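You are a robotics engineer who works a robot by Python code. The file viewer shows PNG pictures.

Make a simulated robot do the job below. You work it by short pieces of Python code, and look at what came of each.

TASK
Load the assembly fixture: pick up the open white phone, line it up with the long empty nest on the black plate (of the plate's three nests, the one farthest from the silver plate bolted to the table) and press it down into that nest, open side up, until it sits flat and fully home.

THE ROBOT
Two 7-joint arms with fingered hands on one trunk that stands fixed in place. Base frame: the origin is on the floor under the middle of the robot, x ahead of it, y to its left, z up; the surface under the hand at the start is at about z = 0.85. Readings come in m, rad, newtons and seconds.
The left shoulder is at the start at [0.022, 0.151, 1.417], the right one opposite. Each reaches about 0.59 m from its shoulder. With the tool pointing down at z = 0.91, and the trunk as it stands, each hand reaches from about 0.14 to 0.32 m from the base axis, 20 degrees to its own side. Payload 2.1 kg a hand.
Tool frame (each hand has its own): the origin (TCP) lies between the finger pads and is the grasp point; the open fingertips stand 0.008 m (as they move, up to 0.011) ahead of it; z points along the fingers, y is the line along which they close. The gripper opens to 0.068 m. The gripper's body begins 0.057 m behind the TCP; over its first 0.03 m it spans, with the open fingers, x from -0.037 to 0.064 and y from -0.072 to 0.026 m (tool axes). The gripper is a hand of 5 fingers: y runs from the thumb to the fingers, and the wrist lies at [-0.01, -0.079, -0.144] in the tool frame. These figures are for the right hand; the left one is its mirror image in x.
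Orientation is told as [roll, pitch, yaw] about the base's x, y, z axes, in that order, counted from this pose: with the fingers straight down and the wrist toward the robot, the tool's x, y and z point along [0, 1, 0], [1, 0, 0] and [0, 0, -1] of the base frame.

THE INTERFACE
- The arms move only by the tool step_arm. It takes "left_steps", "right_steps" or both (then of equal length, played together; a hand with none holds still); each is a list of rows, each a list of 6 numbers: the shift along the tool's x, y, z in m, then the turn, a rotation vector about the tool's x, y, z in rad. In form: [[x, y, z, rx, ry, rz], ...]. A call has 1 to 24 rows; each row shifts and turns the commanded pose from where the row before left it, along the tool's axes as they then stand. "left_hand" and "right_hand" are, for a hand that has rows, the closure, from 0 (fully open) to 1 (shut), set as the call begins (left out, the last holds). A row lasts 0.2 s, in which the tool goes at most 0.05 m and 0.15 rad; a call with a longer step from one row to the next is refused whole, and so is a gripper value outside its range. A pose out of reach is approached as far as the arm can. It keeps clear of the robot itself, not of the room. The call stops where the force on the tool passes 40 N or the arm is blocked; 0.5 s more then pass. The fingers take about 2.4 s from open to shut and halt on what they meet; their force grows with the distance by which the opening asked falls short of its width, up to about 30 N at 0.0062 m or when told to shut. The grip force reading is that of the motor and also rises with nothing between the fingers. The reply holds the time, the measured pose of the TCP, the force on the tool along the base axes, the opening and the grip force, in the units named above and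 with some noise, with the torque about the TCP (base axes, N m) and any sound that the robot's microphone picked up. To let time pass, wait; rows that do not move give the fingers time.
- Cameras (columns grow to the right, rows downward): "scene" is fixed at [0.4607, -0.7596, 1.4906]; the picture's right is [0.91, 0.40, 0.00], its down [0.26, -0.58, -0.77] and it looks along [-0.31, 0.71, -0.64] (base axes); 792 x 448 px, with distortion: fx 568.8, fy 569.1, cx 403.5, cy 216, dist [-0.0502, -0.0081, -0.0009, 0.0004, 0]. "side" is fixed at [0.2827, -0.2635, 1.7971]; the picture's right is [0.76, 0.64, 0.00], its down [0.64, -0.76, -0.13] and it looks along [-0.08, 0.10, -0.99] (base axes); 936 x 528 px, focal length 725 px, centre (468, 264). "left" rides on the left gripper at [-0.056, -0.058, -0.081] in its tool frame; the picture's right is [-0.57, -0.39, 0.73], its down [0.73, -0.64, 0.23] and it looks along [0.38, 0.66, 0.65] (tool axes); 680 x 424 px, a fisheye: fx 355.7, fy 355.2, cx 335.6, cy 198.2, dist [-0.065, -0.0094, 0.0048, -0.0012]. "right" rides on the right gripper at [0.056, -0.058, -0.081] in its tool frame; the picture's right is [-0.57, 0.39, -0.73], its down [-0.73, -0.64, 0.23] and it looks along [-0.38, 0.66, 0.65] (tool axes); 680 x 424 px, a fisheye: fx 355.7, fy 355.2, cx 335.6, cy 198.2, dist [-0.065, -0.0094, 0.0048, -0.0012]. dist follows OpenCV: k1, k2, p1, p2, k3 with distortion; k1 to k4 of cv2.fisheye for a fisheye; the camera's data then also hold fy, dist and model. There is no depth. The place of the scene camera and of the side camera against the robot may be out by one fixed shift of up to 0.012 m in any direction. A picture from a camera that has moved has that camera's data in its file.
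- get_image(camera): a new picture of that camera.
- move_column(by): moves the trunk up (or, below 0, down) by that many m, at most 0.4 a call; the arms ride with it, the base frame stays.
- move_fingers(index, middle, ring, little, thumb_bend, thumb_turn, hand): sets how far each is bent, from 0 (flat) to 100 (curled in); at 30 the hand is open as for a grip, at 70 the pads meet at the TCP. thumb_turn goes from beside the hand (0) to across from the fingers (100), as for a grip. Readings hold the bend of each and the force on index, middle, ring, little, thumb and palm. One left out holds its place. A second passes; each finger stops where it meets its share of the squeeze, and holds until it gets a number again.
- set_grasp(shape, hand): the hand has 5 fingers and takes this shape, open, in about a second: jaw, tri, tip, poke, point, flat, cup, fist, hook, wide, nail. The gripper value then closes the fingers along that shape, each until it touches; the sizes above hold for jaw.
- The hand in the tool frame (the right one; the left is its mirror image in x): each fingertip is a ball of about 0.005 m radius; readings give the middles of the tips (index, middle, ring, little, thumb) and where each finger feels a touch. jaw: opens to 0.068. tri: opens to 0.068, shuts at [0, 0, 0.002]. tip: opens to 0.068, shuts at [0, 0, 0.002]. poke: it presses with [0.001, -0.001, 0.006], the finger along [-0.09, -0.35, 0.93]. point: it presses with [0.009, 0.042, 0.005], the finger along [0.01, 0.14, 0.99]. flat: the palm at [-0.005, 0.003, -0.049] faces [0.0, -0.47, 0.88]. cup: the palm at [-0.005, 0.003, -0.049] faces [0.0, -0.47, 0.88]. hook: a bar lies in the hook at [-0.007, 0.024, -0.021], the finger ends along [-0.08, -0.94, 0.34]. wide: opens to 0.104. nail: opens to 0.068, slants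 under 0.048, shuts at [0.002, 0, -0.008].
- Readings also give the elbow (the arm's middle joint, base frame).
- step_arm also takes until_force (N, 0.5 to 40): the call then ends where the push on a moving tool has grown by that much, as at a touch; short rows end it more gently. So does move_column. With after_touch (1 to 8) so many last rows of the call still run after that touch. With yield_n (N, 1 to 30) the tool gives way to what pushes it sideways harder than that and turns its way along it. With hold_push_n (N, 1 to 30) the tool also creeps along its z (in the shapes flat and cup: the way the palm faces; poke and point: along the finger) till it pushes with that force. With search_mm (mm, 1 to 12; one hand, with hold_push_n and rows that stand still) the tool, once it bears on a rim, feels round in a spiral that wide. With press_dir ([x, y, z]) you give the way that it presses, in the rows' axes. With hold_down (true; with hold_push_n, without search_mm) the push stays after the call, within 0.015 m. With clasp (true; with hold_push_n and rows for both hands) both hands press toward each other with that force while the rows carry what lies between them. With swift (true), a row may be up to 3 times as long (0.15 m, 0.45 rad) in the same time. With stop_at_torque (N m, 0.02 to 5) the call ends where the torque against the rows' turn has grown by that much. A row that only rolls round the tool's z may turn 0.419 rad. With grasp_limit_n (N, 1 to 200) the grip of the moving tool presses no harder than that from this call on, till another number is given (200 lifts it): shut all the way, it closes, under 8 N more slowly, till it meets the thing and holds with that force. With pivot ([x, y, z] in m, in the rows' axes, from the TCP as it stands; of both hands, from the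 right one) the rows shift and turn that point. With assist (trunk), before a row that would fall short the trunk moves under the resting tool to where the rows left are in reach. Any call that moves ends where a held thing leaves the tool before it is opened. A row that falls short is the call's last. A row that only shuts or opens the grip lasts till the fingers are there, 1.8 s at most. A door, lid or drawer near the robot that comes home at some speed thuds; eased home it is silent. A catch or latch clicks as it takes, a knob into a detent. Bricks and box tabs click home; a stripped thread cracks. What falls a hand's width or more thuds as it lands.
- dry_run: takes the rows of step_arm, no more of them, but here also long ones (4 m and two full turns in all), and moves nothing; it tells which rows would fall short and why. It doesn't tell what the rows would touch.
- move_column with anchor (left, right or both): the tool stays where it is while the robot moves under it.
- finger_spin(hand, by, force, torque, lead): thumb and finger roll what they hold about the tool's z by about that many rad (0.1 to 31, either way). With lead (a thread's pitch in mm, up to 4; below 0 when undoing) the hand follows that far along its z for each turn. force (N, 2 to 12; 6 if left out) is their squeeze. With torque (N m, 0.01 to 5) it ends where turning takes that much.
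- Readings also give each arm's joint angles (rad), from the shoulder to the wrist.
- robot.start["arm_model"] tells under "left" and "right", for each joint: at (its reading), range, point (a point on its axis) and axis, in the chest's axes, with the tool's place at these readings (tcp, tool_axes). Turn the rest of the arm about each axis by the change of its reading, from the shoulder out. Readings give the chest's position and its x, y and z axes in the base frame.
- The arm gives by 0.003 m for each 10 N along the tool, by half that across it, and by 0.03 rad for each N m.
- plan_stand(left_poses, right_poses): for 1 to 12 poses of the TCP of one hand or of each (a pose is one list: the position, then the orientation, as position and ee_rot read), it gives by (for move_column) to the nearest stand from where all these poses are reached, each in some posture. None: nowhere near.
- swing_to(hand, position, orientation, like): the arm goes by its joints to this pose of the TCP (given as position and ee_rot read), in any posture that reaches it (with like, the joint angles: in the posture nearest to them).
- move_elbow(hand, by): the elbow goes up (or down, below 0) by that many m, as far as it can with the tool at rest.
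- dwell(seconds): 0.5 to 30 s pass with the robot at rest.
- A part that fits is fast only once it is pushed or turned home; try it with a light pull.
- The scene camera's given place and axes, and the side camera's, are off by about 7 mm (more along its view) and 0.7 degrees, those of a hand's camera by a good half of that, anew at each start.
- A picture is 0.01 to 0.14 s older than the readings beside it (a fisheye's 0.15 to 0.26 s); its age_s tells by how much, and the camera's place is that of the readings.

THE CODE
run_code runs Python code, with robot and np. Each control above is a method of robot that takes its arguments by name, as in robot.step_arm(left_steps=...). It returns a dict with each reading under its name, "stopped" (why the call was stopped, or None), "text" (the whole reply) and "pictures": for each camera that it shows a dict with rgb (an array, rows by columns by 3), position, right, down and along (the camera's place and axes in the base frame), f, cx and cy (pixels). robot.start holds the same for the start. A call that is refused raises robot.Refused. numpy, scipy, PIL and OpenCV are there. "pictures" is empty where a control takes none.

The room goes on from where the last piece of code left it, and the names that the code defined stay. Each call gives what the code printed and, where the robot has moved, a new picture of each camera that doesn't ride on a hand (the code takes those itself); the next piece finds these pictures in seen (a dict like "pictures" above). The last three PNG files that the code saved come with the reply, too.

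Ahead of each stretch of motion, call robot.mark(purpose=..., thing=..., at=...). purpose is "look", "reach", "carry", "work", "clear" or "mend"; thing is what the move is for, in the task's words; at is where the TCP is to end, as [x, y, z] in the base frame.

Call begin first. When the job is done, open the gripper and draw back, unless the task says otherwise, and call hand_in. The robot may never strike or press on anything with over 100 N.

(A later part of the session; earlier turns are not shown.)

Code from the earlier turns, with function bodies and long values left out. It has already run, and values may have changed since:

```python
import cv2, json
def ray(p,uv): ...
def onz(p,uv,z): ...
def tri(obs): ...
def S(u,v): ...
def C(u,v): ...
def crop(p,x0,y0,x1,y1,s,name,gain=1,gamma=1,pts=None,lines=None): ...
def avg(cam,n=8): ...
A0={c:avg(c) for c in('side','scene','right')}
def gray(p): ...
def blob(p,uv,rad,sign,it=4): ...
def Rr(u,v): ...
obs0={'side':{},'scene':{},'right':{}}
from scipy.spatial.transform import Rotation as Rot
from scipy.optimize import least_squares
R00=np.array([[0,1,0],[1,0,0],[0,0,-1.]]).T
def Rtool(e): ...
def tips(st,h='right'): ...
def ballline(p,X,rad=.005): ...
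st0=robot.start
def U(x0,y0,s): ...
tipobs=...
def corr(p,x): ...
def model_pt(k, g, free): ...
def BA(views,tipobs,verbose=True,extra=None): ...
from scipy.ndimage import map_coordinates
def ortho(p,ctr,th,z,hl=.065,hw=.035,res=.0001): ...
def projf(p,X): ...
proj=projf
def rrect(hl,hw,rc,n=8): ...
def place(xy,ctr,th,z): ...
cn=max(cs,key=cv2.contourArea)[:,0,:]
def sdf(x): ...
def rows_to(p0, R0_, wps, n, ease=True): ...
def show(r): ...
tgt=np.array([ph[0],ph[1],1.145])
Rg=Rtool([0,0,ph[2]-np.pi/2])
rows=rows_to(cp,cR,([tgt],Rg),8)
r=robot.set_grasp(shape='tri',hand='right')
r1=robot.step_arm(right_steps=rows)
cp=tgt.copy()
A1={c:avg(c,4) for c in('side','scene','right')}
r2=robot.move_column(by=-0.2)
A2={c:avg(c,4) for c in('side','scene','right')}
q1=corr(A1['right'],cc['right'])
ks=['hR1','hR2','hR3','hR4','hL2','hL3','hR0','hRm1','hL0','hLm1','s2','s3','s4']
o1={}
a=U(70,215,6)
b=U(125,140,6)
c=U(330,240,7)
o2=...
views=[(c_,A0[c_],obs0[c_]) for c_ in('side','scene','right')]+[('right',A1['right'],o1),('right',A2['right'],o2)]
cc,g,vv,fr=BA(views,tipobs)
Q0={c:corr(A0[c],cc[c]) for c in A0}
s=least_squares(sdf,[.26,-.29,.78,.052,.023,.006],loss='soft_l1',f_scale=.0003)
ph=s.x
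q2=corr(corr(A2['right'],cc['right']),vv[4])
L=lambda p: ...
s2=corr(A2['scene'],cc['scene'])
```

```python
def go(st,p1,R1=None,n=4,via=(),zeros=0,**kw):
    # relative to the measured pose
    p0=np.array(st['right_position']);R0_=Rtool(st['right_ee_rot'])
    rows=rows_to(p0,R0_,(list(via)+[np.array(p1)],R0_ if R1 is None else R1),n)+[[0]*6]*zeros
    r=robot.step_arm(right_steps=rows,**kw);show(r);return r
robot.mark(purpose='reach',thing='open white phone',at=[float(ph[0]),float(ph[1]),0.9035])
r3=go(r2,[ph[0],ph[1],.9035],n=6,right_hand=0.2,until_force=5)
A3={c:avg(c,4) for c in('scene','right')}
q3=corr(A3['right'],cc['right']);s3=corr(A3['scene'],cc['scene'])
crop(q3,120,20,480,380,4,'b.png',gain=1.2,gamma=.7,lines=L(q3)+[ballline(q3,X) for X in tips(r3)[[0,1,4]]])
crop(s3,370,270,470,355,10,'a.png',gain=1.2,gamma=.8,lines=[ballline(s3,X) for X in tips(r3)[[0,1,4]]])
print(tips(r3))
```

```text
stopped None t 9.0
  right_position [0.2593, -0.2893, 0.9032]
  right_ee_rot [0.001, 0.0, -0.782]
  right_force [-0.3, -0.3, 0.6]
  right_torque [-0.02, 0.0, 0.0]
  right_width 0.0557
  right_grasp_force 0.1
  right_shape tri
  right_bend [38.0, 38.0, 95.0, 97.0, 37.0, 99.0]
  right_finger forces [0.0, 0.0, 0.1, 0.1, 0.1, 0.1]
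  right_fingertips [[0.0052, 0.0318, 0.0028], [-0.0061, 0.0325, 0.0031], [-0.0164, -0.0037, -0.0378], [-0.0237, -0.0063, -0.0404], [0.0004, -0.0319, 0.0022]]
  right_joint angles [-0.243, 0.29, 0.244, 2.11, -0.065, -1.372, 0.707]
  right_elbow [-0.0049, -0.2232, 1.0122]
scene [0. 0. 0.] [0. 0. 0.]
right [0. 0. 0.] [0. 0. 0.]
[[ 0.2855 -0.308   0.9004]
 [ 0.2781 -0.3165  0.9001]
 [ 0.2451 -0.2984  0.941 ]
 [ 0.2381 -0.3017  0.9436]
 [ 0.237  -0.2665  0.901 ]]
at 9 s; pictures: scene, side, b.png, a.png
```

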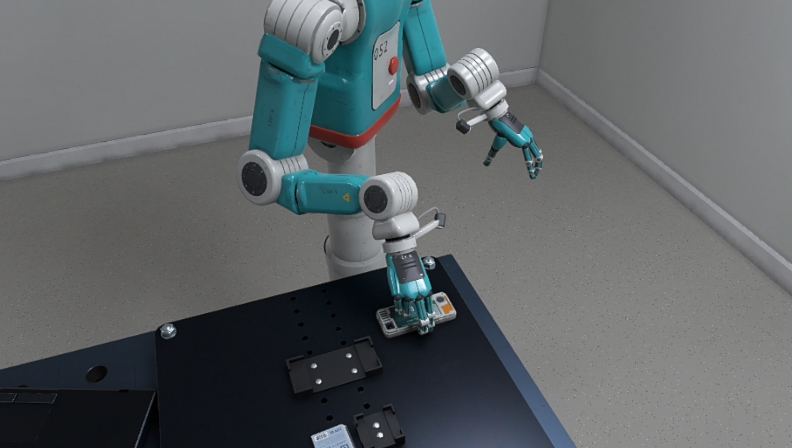

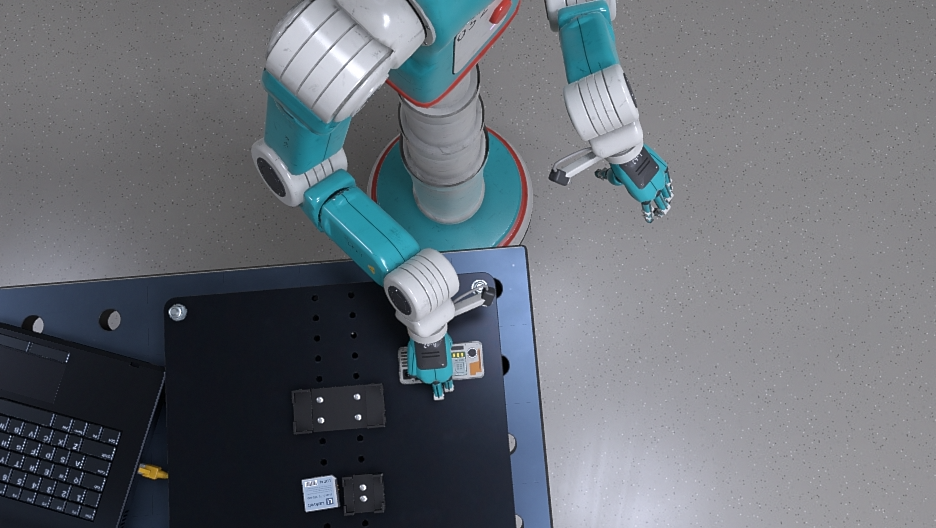

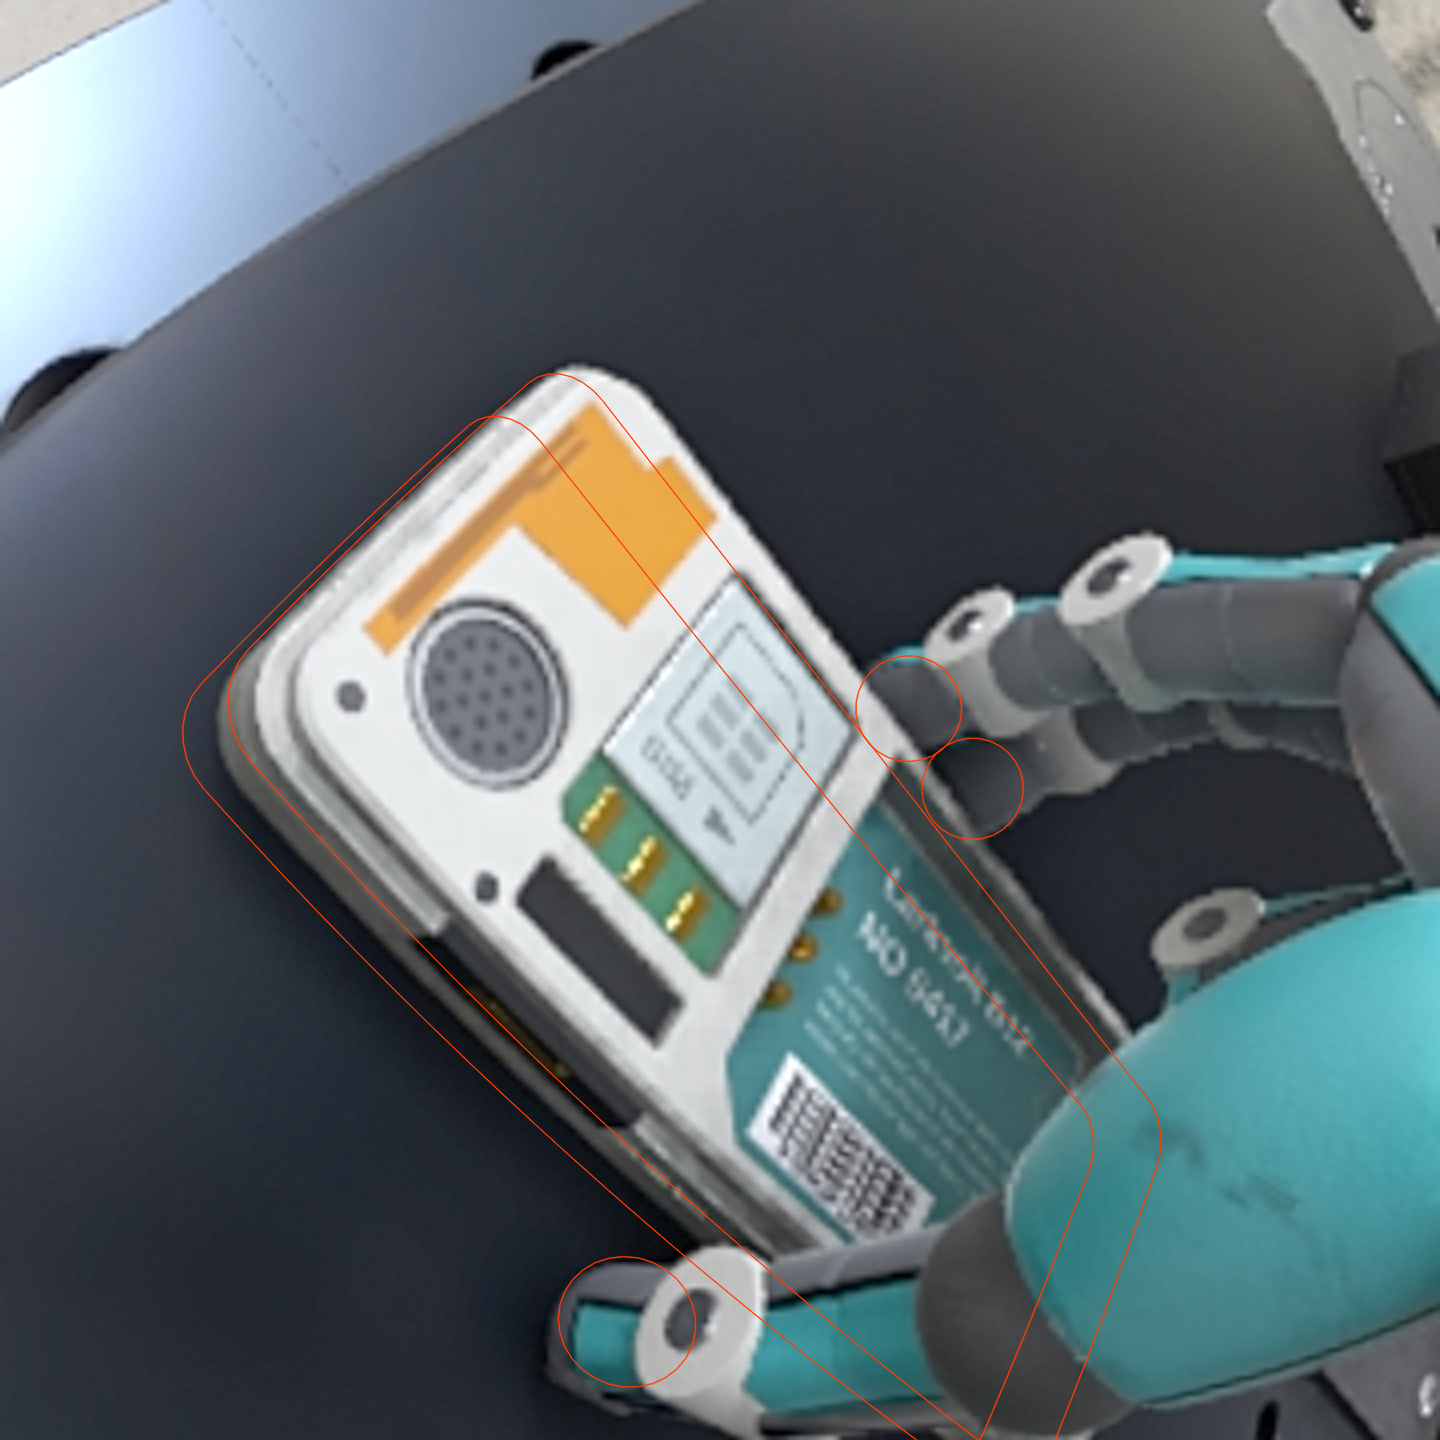

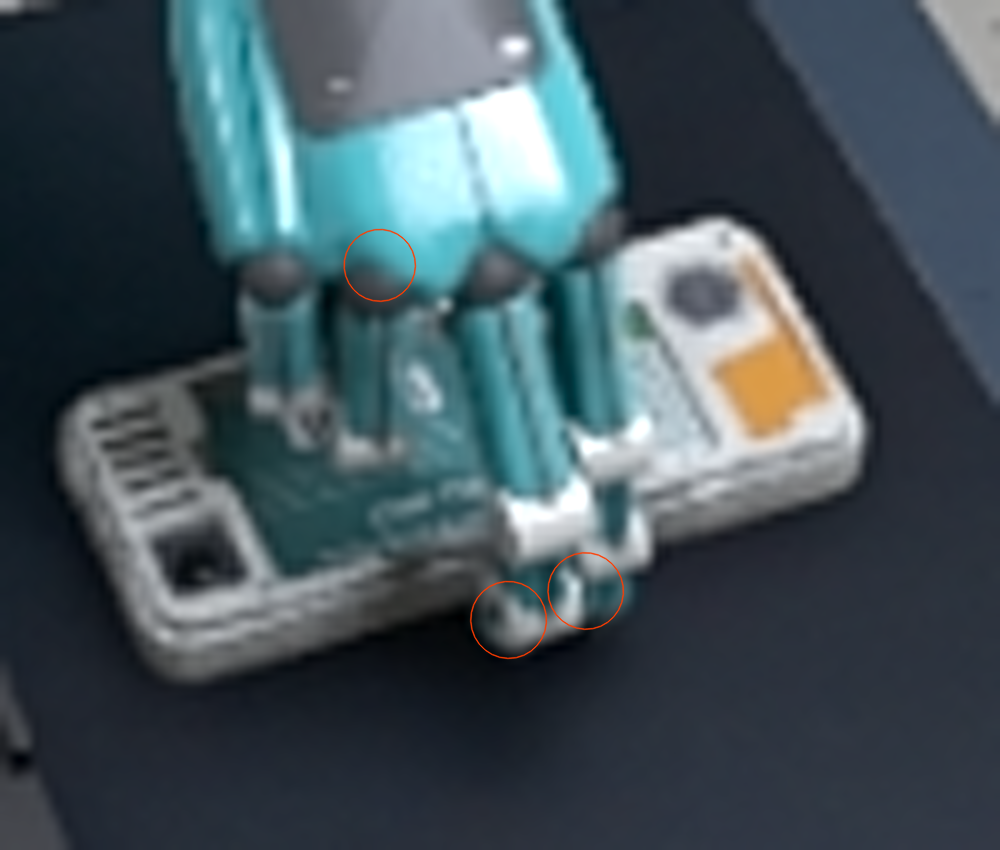

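```python
b=U(125,140,6);d=U(120,20,4);a=U(70,215,6)
o2.update(p_sc1=b(181,484),p_sc2=b(328,686),p_o1=b(468,128),p_o2=b(624,256),p_o3=b(196,411),p_o4=b(369,286),p_l1=b(399,650),p_l2=b(563,810),p_l3=b(528,865),p_l4=b(359,699),p_b1=b(716,874),p_b2=b(657,961),p_b3=b(915,1058))
o3=dict(p_spk=d(488,694),p_or=d(626,630),p_sc1=d(350,696),p_sc2=d(486,886),p_o1=d(595,400),p_o2=d(719,517),p_o3=d(362,630),p_o4=d(515,526),p_l1=d(551,856),p_l2=d(684,1001),p_l3=d(659,1048),p_l4=d(515,900),p_b1=d(791,1051),p_b2=d(749,1132),p_b3=d(936,1198))
o1.update(p_sc1=a(133,277),p_sc2=a(194,359))
A3['right']['w']=1.8
views=views[:5]+[('right',A3['right'],o3)]
print({k:proj(q3,model_pt(k,g,fr))[0].round(1) for k in('s1','s2','s3','s4','hR1','hL1','nRt')},d(1428,1394),d(1270,1420))
crop(q3,400,330,560,424,8,'a.png',gain=2.5,gamma=.8,pts=[proj(q3,model_pt(k,g,fr))[0] for k in obs0['scene']])
cc,g,vv,fr=BA(views,tipobs,verbose=False);print(vv)
Q0={c:corr(A0[c],cc[c]) for c in A0}
W=onz(Q0['side'],(cn+.5)/12-.5+[390,332],g[2]+.009)[:,:2]
ph=least_squares(sdf,[.26,-.29,.78,.052,.023,.006],loss='soft_l1',f_scale=.0003).x;print(ph,np.degrees(ph[2]))
q3=corr(corr(A3['right'],cc['right']),vv[5])
crop(q3,120,20,480,380,4,'b.png',gain=1.2,gamma=.7,lines=L(q3))
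```

```text
{'s1': array([472.6, 369.1]), 's2': array([449.9, 339. ]), 's3': array([458.7, 303.8]), 's4': array([479.9, 337.9]), 'hR1': array([432.7, 377.1]), 'hL1': array([458.4, 401.9]), 'nRt': array([438. , 330.6])} [476.625 368.125] [437.125 374.625]
{'side': array([-0.0036,  0.0029,  0.0006,  0.0043,  0.0022, -0.0051]), 'scene': array([-0.0069,  0.004 , -0.0041,  0.008 , -0.0064, -0.0094]), 'right': array([-0.0027, -0.0016, -0.0021, -0.0048,  0.0033,  0.0016])}
g [ 0.2015 -0.4128  0.8938  0.7878  0.025   0.0227  0.0037  0.0551  0.026
  0.0139  0.0008  0.0003] 45.13571713641538
sd [0.0006 0.0008 0.0009 0.0028 0.0001 0.0001 0.0002 0.0002 0.0002 0.0003
 0.0002 0.0002]
{'bolt': array([ 0.2372, -0.1888,  0.9017]), 'p_b1': array([ 0.2554, -0.2838,  0.9028]), 'p_b2': array([ 0.2498, -0.278 ,  0.9032]), 'p_b3': array([ 0.2405, -0.2987,  0.9029]), 'p_bar': array([ 0.2448, -0.2904,  0.8999]), 'p_cam': array([ 0.2378, -0.3272,  0.9055]), 'p_l1': array([ 0.2703, -0.2589,  0.9085]), 'p_l2': array([ 0.2602, -0.2704,  0.9066]), 'p_l3': array([ 0.257 , -0.267 ,  0.9074]), 'p_l4': array([ 0.2675, -0.2562,  0.9079]), 'p_o1': array([ 0.3036, -0.2652,  0.9092]), 'p_o2': array([ 0.2964, -0.2771,  0.9088]), 'p_o3': array([ 0.2847, -0.2466,  0.9069]), 'p_o4': array([ 0.2929, -0.2582,  0.9082]), 'p_or': array([ 0.287 , -0.2684,  0.9066]), 'p_sc1': array([ 0.2802, -0.2453,  0.9074]), 'p_sc2': array([ 0.2684, -0.2545,  0.9071]), 'p_slot': array([ 0.2639, -0.264 ,  0.9057]), 'p_spk': array([ 0.2814, -0.2565,  0.9062])}
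[[-0.      0.      0.     -0.     -0.     -0.    ]
 [ 0.      0.     -0.      0.      0.     -0.    ]
 [-0.0004  0.0001 -0.     -0.0005 -0.0007  0.0004]
 [ 0.0002 -0.0004 -0.      0.0006  0.0008  0.0005]
 [ 0.0008  0.     -0.0001 -0.0003  0.0008 -0.0006]
 [-0.0007  0.0001 -0.0001 -0.0002 -0.0005  0.    ]]
[ 0.2603 -0.29    0.7853  0.0513  0.0223  0.0052] 44.99182771354374
at 9 s; pictures: a.png, b.png
```

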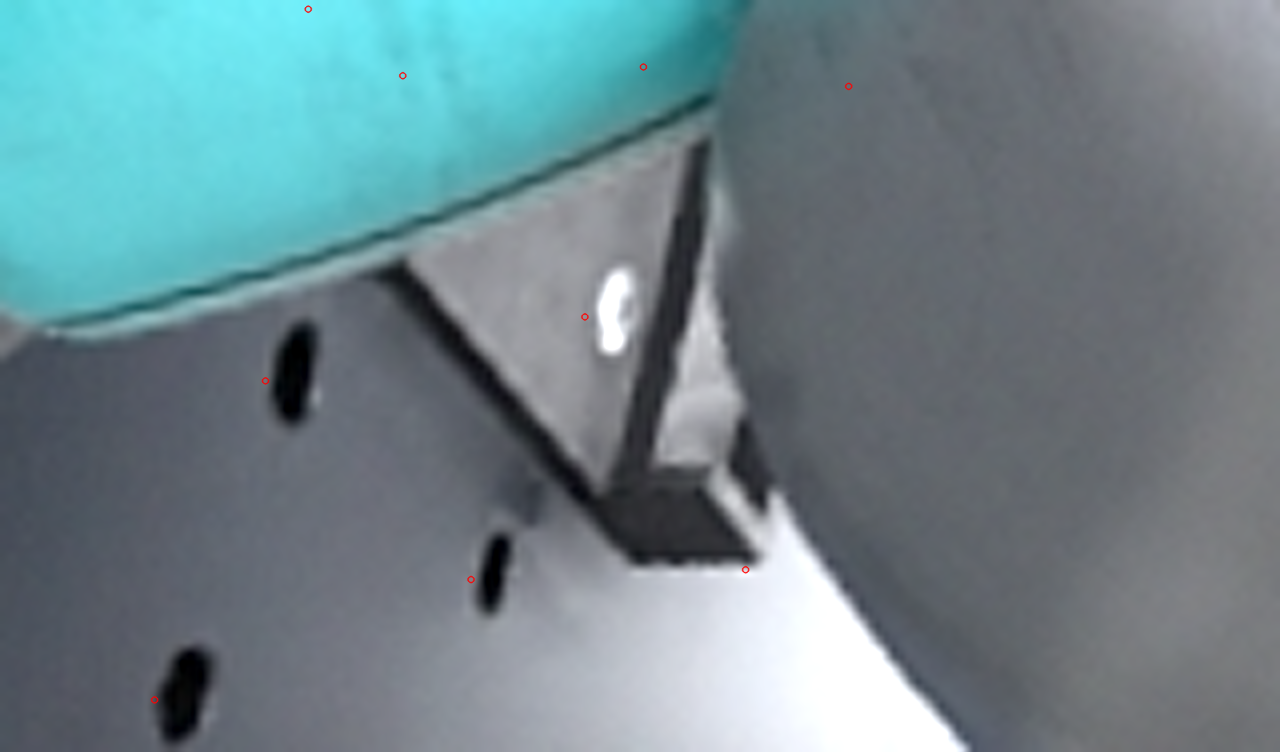

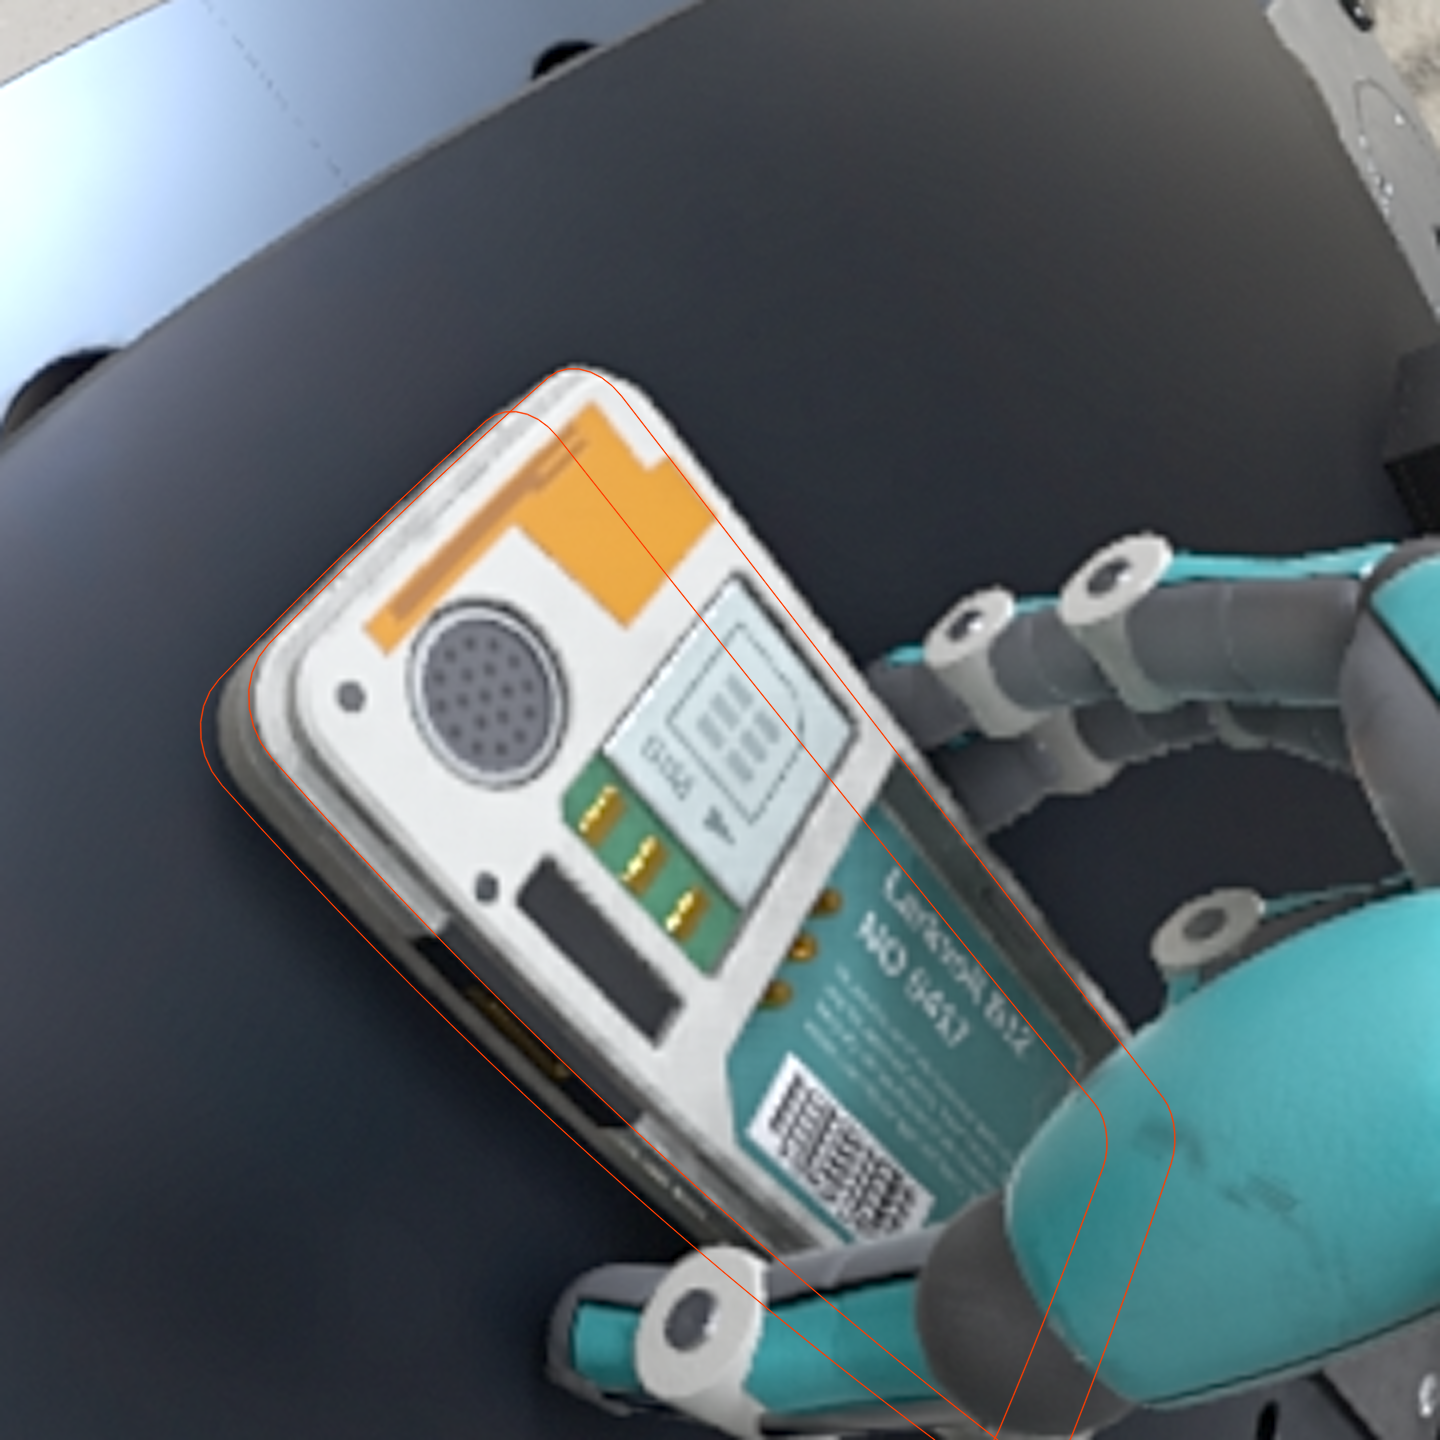

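```python
for st,A in((st0,A0),(r1,A1),(r2,A2),(r3,A3)):
    Rt=Rtool(st['right_ee_rot']);p=A['right']
    print(Rt.T@(p['position']-st['right_position']),Rt.T@p['right'],Rt.T@p['along'],p['age_s'])
e=U(400,330,8)
o3.update(hR1=e(294,374),hL1=e(493,574),hR2=e(185,694),nLt=e(764,562))
def BA(views,tipobs,verbose=True):
    names=sorted({k for _,_,o in views for k in o if k[0] not in 'hn' and k not in('s1','s2','s3','s4')})
    f0=[tri([(p,o[k]) for _,p,o in views if k in o])[0] if k not in fr else fr[k] for k in names]
    nv=len(views)
    x0=np.r_[cc['side'],cc['scene'],cc['right'],g,np.zeros(6*nv),np.ravel(f0)]
    ci={'side':0,'scene':6,'right':12}
    def un(x):
        return {c:x[i:i+6] for c,i in ci.items()},x[18:30],x[30:30+6*nv].reshape(-1,6),dict(zip(names,x[30+6*nv:].reshape(-1,3)))
    top=[k for k in names if k.startswith(('p_o','p_l','p_s'))];bay=[k for k in names if k.startswith('p_b')]
    def res(x,det=False):
        cc,g,vv,fr=un(x);out=[]
        for i,(c,p,o) in enumerate(views):
            q=corr(corr(p,cc[c]),vv[i]);ks=list(o)
            e=proj(q,[model_pt(k,g,fr) for k in ks])-np.array([o[k] for k in ks])
            w=np.array([.2 if k[0]=='h' else (1.5 if k in('bolt','p_cam') else .4) for k in ks])*(1.2 if c=='right' else 1)
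            if det: print(c,{k:tuple(np.round(v,1).tolist()) for k,v in zip(ks,e) if abs(v).max()>.35})
            out.append((e/w[:,None]).ravel())
            out.append(vv[i]/(np.r_[[.001]*3,[.004]*3] if c=='right' else 1e-5))
        for c,p,X,uv,w in tipobs: out.append((proj(corr(p,cc[c]),X)[0]-uv)/w)
        for c in ci: out.append(cc[c]/(np.r_[[.003]*3,[.005]*3] if c=='right' else np.r_[[.008]*3,[.009]*3]))
        out.append(g[10:12]/.001)
        for grp in(top,bay):
            z=np.array([fr[k][2] for k in grp]);out.append((z-z.mean())/.0002)
        return np.concatenate(out)
    s=least_squares(res,x0,x_scale=.001,loss='soft_l1',f_scale=2)
    if verbose: res(s.x,True)
    o=un(s.x);print(o[0]);print('g',o[1],np.degrees(o[1][3]));print(o[2]);print(o[3])
    return o
cc,g,vv,fr=BA(views,tipobs)
Q0={c:corr(A0[c],cc[c]) for c in A0}
W=onz(Q0['side'],(cn+.5)/12-.5+[390,332],g[2]+.009)[:,:2]
ph=least_squares(sdf,[.26,-.29,.78,.052,.023,.006],loss='soft_l1',f_scale=.0003).x;print(ph,np.degrees(ph[2]))
q3=corr(corr(A3['right'],cc['right']),vv[5])
crop(q3,120,20,480,380,4,'b.png',gain=1.2,gamma=.7,lines=L(q3))
def Bm(p): return np.stack([p['right'],p['down'],p['along']],1)
def true_tool(st,p,v):
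    qa=corr(p,cc['right']);qb=corr(qa,v);D=Bm(qb)@Bm(qa).T
    return qb['position']+D@(np.array(st['right_position'])-qa['position']),Rot.from_matrix(D@Rtool(st['right_ee_rot'])@R00.T).as_euler('xyz')
for i,(st,A) in enumerate(((st0,A0),(r1,A1),(r2,A2),(r3,A3))): print(st['right_position'],true_tool(st,A['right'],vv[2+i]))
```

```text
[ 0.0548 -0.0577 -0.0807] [-0.566   0.3865 -0.7282] [-0.3769  0.6642  0.6455] 0.166
[ 0.0552 -0.0584 -0.0809] [-0.5653  0.3861 -0.7289] [-0.3776  0.6645  0.6448] 0.179
[ 0.0554 -0.059  -0.0795] [-0.5663  0.3857 -0.7285] [-0.3789  0.6629  0.6457] 0.168
[ 0.0551 -0.0577 -0.0807] [-0.5657  0.3861 -0.7287] [-0.378   0.6639  0.6452] 0.168
side {'nRt': (-0.8, 0.0)}
scene {'s4': (-0.1, 0.4), 'nLt': (0.2, -0.5), 'bolt': (-0.9, 0.8)}
right {'hR5': (-0.4, -0.0), 's2': (-0.0, 0.4), 'p_or': (0.1, 0.4), 'nLt': (-0.0, -0.4), 'nRt': (0.6, -0.1), 'nRb': (-0.5, -0.0), 'bolt': (0.8, -1.0)}
right {'hR1': (-0.5, 0.2), 's3': (0.4, -0.3), 'p_spk': (-0.4, -0.1), 'p_bar': (-0.0, -0.4), 's1': (-0.4, 0.3), 'bolt': (-0.3, 0.4)}
right {'p_spk': (-0.4, 0.4), 'nRb': (-0.4, -0.3), 'p_o1': (0.5, -0.1), 'p_l2': (-0.4, 0.2)}
right {'p_spk': (0.5, -0.2), 'p_o1': (-0.4, 0.1)}
{'side': array([-0.0025,  0.0026, -0.    ,  0.0038,  0.0003, -0.0048]), 'scene': array([-0.0063,  0.0032, -0.0051,  0.0067, -0.0077, -0.0079]), 'right': array([-0.0025, -0.0016, -0.0017, -0.0062,  0.0022, -0.0008])}
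g [ 0.2011 -0.4135  0.8938  0.7874  0.025   0.0228  0.0037  0.0551  0.026
  0.0139  0.001   0.0003] 45.1146633285791
[[-0.      0.      0.     -0.     -0.     -0.    ]
 [ 0.      0.     -0.     -0.      0.     -0.    ]
 [-0.0005 -0.0001 -0.0002 -0.0011 -0.0003  0.0004]
 [ 0.0001 -0.0007 -0.0003  0.0005  0.0028  0.0016]
 [ 0.0012  0.0002 -0.0006  0.0003  0.0003 -0.0004]
 [-0.0011  0.0002  0.0003 -0.0029 -0.0004 -0.0015]]
{'bolt': array([ 0.2368, -0.1893,  0.9011]), 'p_b1': array([ 0.2549, -0.286 ,  0.9002]), 'p_b2': array([ 0.2491, -0.2804,  0.9002]), 'p_b3': array([ 0.2397, -0.3014,  0.9002]), 'p_bar': array([ 0.2444, -0.2909,  0.9001]), 'p_cam': array([ 0.2374, -0.3278,  0.9054]), 'p_l1': array([ 0.2702, -0.2607,  0.9056]), 'p_l2': array([ 0.2598, -0.2712,  0.9055]), 'p_l3': array([ 0.2566, -0.2683,  0.9055]), 'p_l4': array([ 0.2673, -0.2575,  0.9056]), 'p_o1': array([ 0.3048, -0.2675,  0.9056]), 'p_o2': array([ 0.2971, -0.2795,  0.9056]), 'p_o3': array([ 0.2845, -0.2473,  0.9055]), 'p_o4': array([ 0.2933, -0.2597,  0.9056]), 'p_or': array([ 0.2868, -0.2691,  0.9056]), 'p_sc1': array([ 0.2801, -0.2462,  0.9056]), 'p_sc2': array([ 0.2682, -0.2554,  0.9056]), 'p_slot': array([ 0.2635, -0.2644,  0.9055]), 'p_spk': array([ 0.2811, -0.2569,  0.9055])}
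[ 0.2599 -0.2905  0.7852  0.0513  0.0223  0.0052] 44.98926150753839
[0.1762, -0.2432, 1.1395] (array([ 0.1758, -0.2428,  1.1393]), array([0.0011, 0.0027, 0.    ]))
[0.2585, -0.2895, 1.1441] (array([ 0.2592, -0.2895,  1.1448]), array([ 0.0004, -0.0029, -0.7833]))
[0.2594, -0.2895, 0.9459] (array([ 0.259 , -0.2899,  0.9471]), array([ 0.0007, -0.0002, -0.7816]))
[0.2593, -0.2893, 0.9032] (array([ 0.259 , -0.2888,  0.9021]), array([-0.0009,  0.0025, -0.7831]))
at 9 s; pictures: b.png
```

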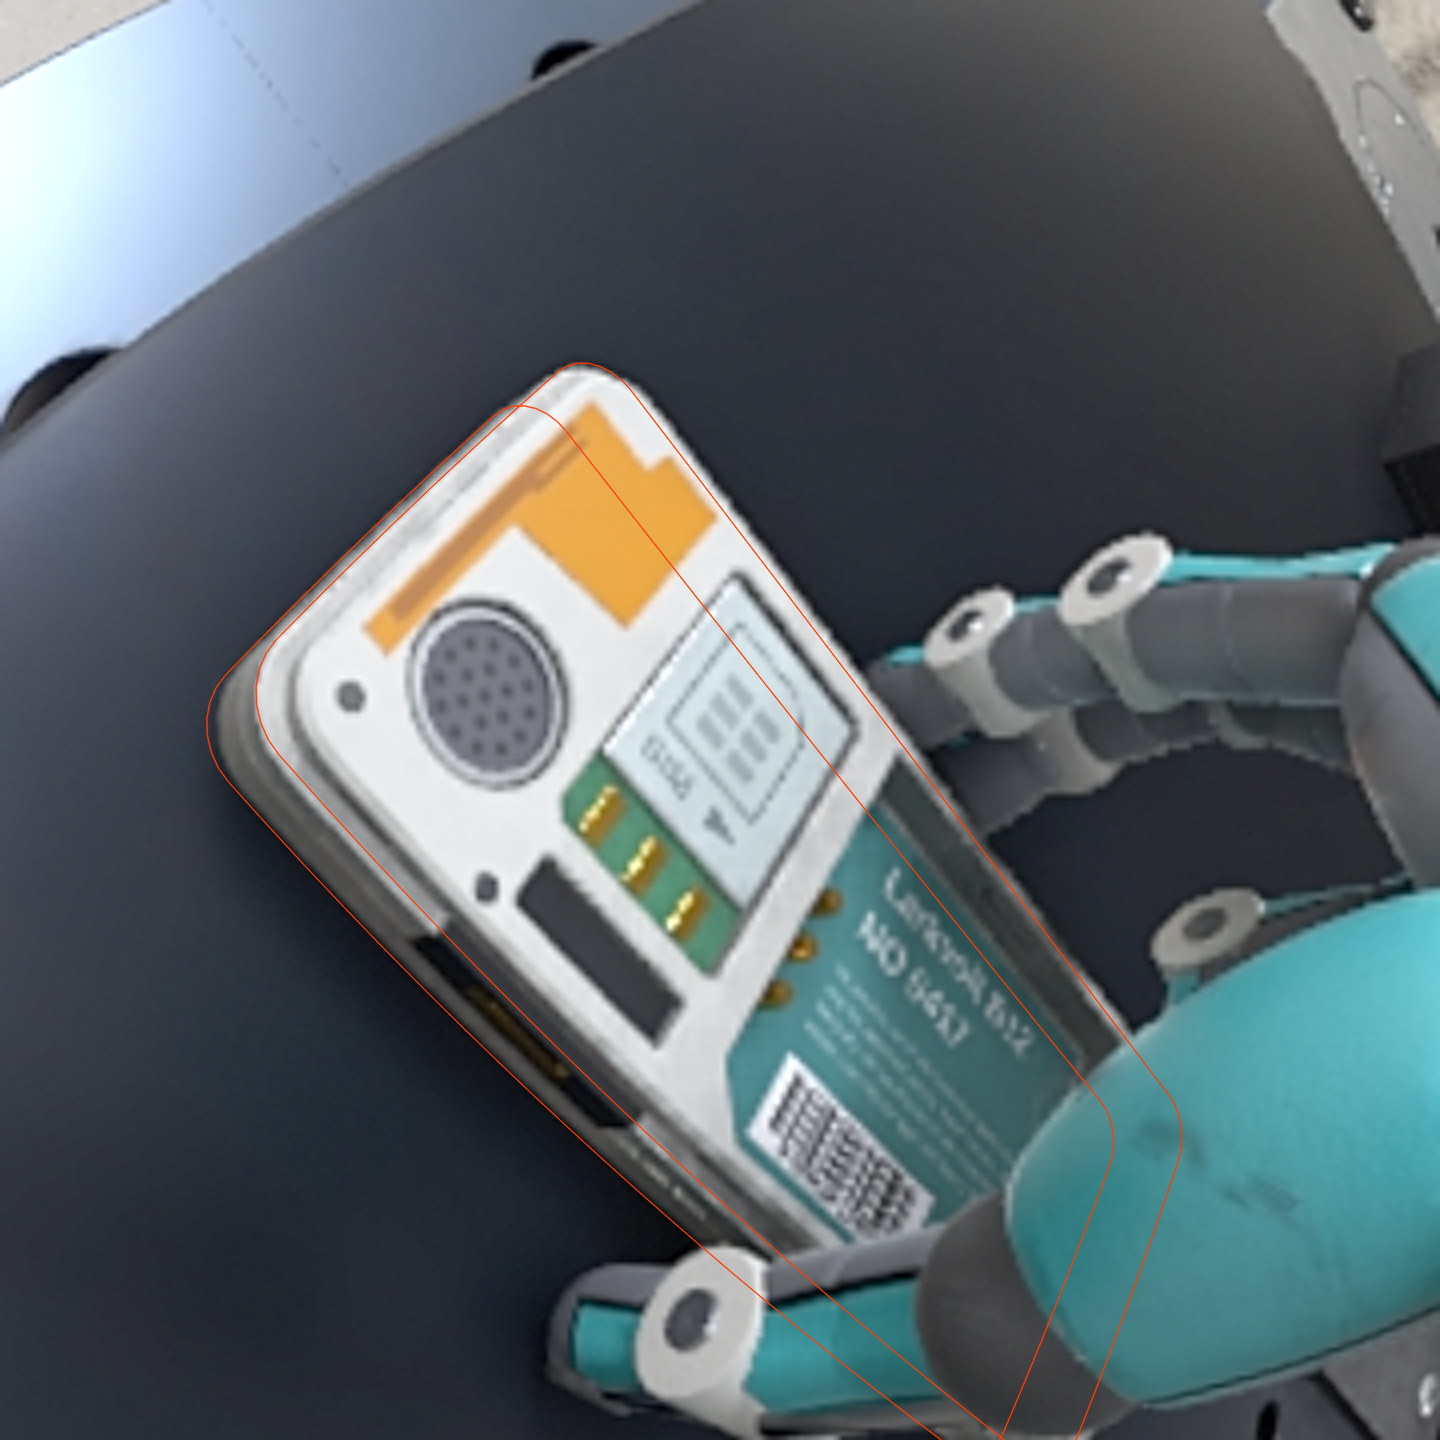

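```python
r4=robot.step_arm(right_steps=[[0,0.0015,0,0,0,0]]+[[0]*6]*5,right_hand=1.0,grasp_limit_n=20);show(r4)
A4={c:avg(c,4) for c in('scene','right')}
q4=corr(corr(A4['right'],cc['right']),vv[5]);s4=corr(A4['scene'],cc['scene'])
crop(q4,120,20,480,380,4,'b.png',gain=1.2,gamma=.7,lines=L(q4))
crop(s4,370,270,470,355,10,'a.png',gain=1.2,gamma=.8,lines=L(s4))
```

```text
stopped None t 10.5
  right_position [0.2605, -0.29, 0.904]
  right_ee_rot [0.001, 0.002, -0.782]
  right_force [0.7, 0.3, 4.0]
  right_mean force [-0.29, -0.08, 2.04]
  right_torque [0.09, 0.09, 0.03]
  right_width 0.032
  right_grasp_force 20.4
  right_shape tri
  right_bend [49.0, 50.0, 99.0, 100.0, 54.0, 100.0]
  right_finger forces [10.1, 8.9, 0.1, 0.0, 20.4, 0.0]
  right_fingertips [[0.0042, 0.0221, 0.0035], [-0.0073, 0.0219, 0.001], [-0.0169, -0.0041, -0.0422], [-0.024, -0.0043, -0.0444], [-0.0017, -0.0259, 0.002]]
  right_touch [[0.005, 0.0201, 0.0032], [-0.0059, 0.0199, 0.0023], None, None, [-0.0011, -0.0245, 0.0027]]
  right_joint angles [-0.232, 0.297, 0.248, 2.105, -0.056, -1.379, 0.703]
  right_elbow [-0.0009, -0.2202, 1.0118]
scene [0. 0. 0.] [0. 0. 0.]
right [0. 0. 0.] [0. 0. 0.]
at 11 s; pictures: scene, side, b.png, a.png
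```

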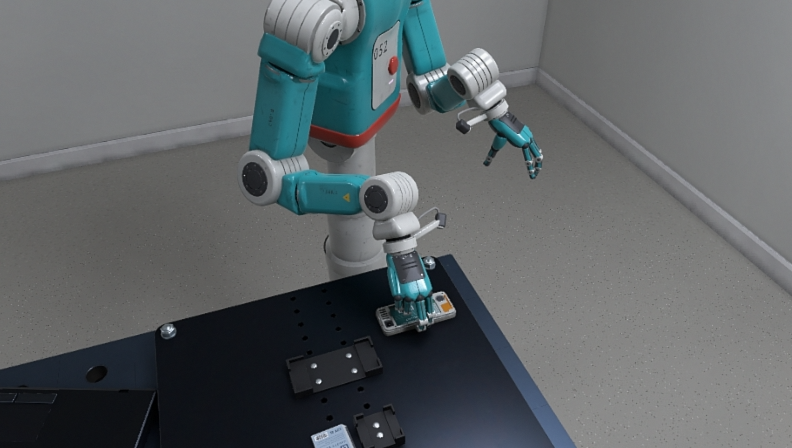

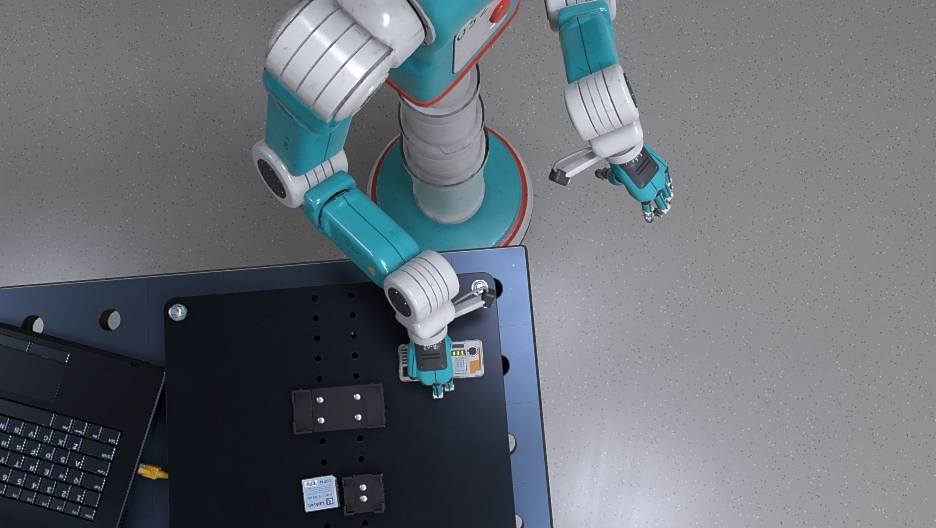

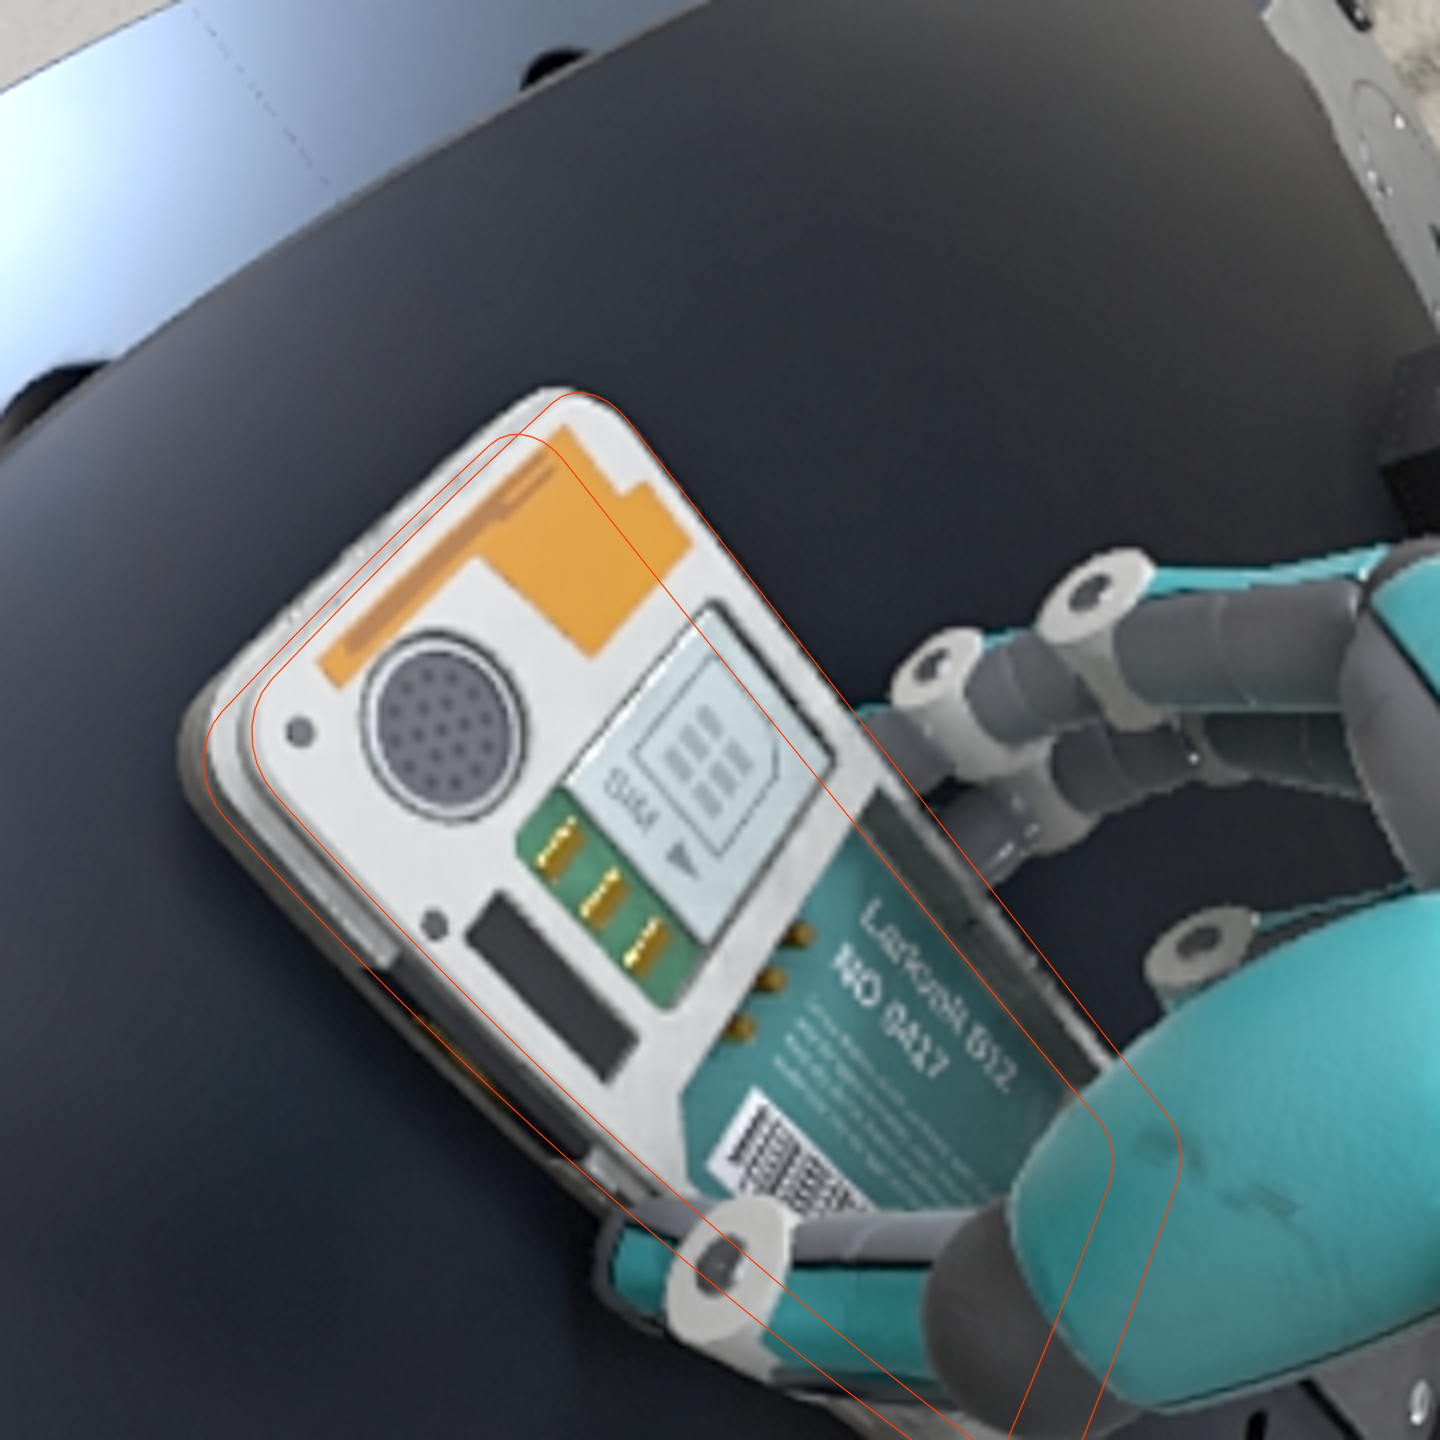

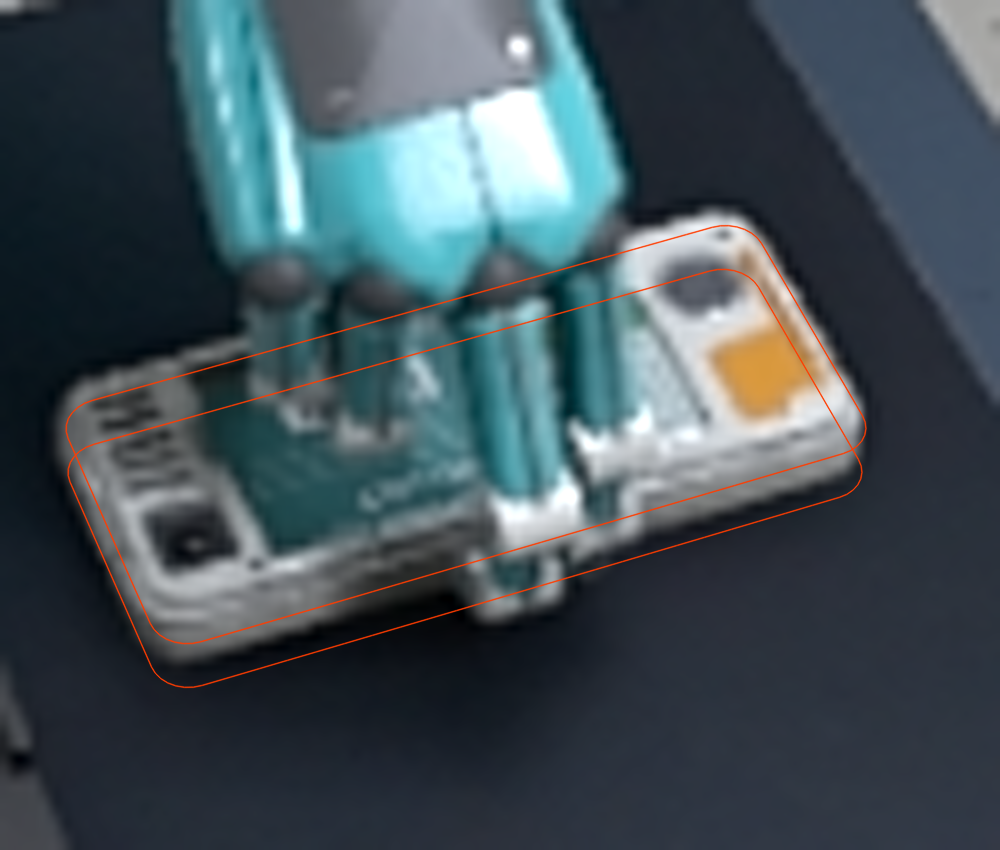

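```python
Rp0=Rot.from_euler('z',ph[2]).as_matrix();tp0=np.array([ph[0],ph[1],g[2]])
FL={k:Rp0.T@(v-tp0) for k,v in fr.items() if k[0]=='p'}
print(FL)
ztop=FL['p_or'][2];zbay=FL['p_b1'][2]
def grid(u0,u1,v0,v1,z,s=.0004):
    uu,v_=np.meshgrid(np.arange(u0,u1,s),np.arange(v0,v1,s));return np.c_[uu.ravel(),v_.ravel(),np.full(uu.size,z)]
def samp(im,uv): return np.stack([map_coordinates(im[...,i],[uv[:,1],uv[:,0]],order=1,mode='nearest') for i in range(3)],1)
def blur(p,s): return cv2.GaussianBlur(p['rgb'].astype(np.float32),(0,0),s)
def nrm(v): v=v-v.mean(0);return v/v.std()
PATCH=[grid(.009,.0485,-.019,.019,ztop),grid(-.02,.003,-.013,.009,zbay)]
def track_hand(q,R,t,sigs=(5,2.5,1)):
    # q: corrected hand camera; returns the phone's pose in q's frame
    for sg in sigs:
        I0=blur(q3,sg);I1=blur(q,sg)
        T0=[nrm(samp(I0,proj(q3,X@Rp0.T+tp0))) for X in PATCH]
        def f(x):
            R2=R@Rot.from_rotvec(x[3:]).as_matrix()
            return np.concatenate([(nrm(samp(I1,proj(q,X@R2.T+t+x[:3])))-T_).ravel() for X,T_ in zip(PATCH,T0)])
        s=least_squares(lambda y:f(y*np.r_[[1e-3]*3,[2e-2]*3]),np.zeros(6),loss='soft_l1',f_scale=.3,diff_step=None,max_nfev=40)
        x=s.x*np.r_[[1e-3]*3,[2e-2]*3]
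        R=R@Rot.from_rotvec(x[3:]).as_matrix();t=t+x[:3]
    print('track rms',np.sqrt(np.mean(s.fun**2)).round(3))
    return R,t
def outl(p,R,t,zs=(0,.009)): return [proj(p,np.c_[rrect(*ph[3:6]),np.full(len(rrect(*ph[3:6])),z)]@R.T+t) for z in zs]
R4,t4=track_hand(q4,Rp0,tp0+Rp0@[0,.002,.001])
print('shift',Rp0.T@(t4-tp0),'rot deg',np.degrees(Rot.from_matrix(Rp0.T@R4).as_rotvec()))
crop(q4,120,20,480,380,4,'b.png',gain=1.2,gamma=.7,lines=outl(q4,R4,t4),pts=proj(q4,np.array(list(FL.values()))@R4.T+t4))
crop(s4,370,270,470,355,10,'a.png',gain=1.2,gamma=.8,lines=outl(s4,R4,t4),pts=proj(s4,np.array(list(FL.values()))@R4.T+t4))
```

```text
{'p_b1': array([-0.0004,  0.0067,  0.0063]), 'p_b2': array([-0.0004,  0.0148,  0.0063]), 'p_b3': array([-0.022 ,  0.0067,  0.0063]), 'p_bar': array([-0.0112,  0.0107,  0.0062]), 'p_cam': array([-0.0423, -0.0104,  0.0116]), 'p_l1': array([0.0284, 0.0138, 0.0118]), 'p_l2': array([0.0136, 0.0138, 0.0117]), 'p_l3': array([0.0134, 0.0181, 0.0117]), 'p_l4': array([0.0286, 0.0181, 0.0117]), 'p_o1': array([ 0.048 , -0.0155,  0.0118]), 'p_o2': array([ 0.0341, -0.0185,  0.0118]), 'p_o3': array([0.048 , 0.0132, 0.0117]), 'p_o4': array([ 0.0454, -0.0019,  0.0117]), 'p_or': array([ 0.0342, -0.0038,  0.0118]), 'p_sc1': array([0.0456, 0.0171, 0.0117]), 'p_sc2': array([0.0307, 0.019 , 0.0117]), 'p_slot': array([0.021 , 0.0159, 0.0117]), 'p_spk': array([0.0388, 0.0088, 0.0117])}
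track rms 0.164
shift [ 0.0019  0.0016 -0.0006] rot deg [-2.7331 -0.0441 -0.8828]
at 11 s; pictures: b.png, a.png
```

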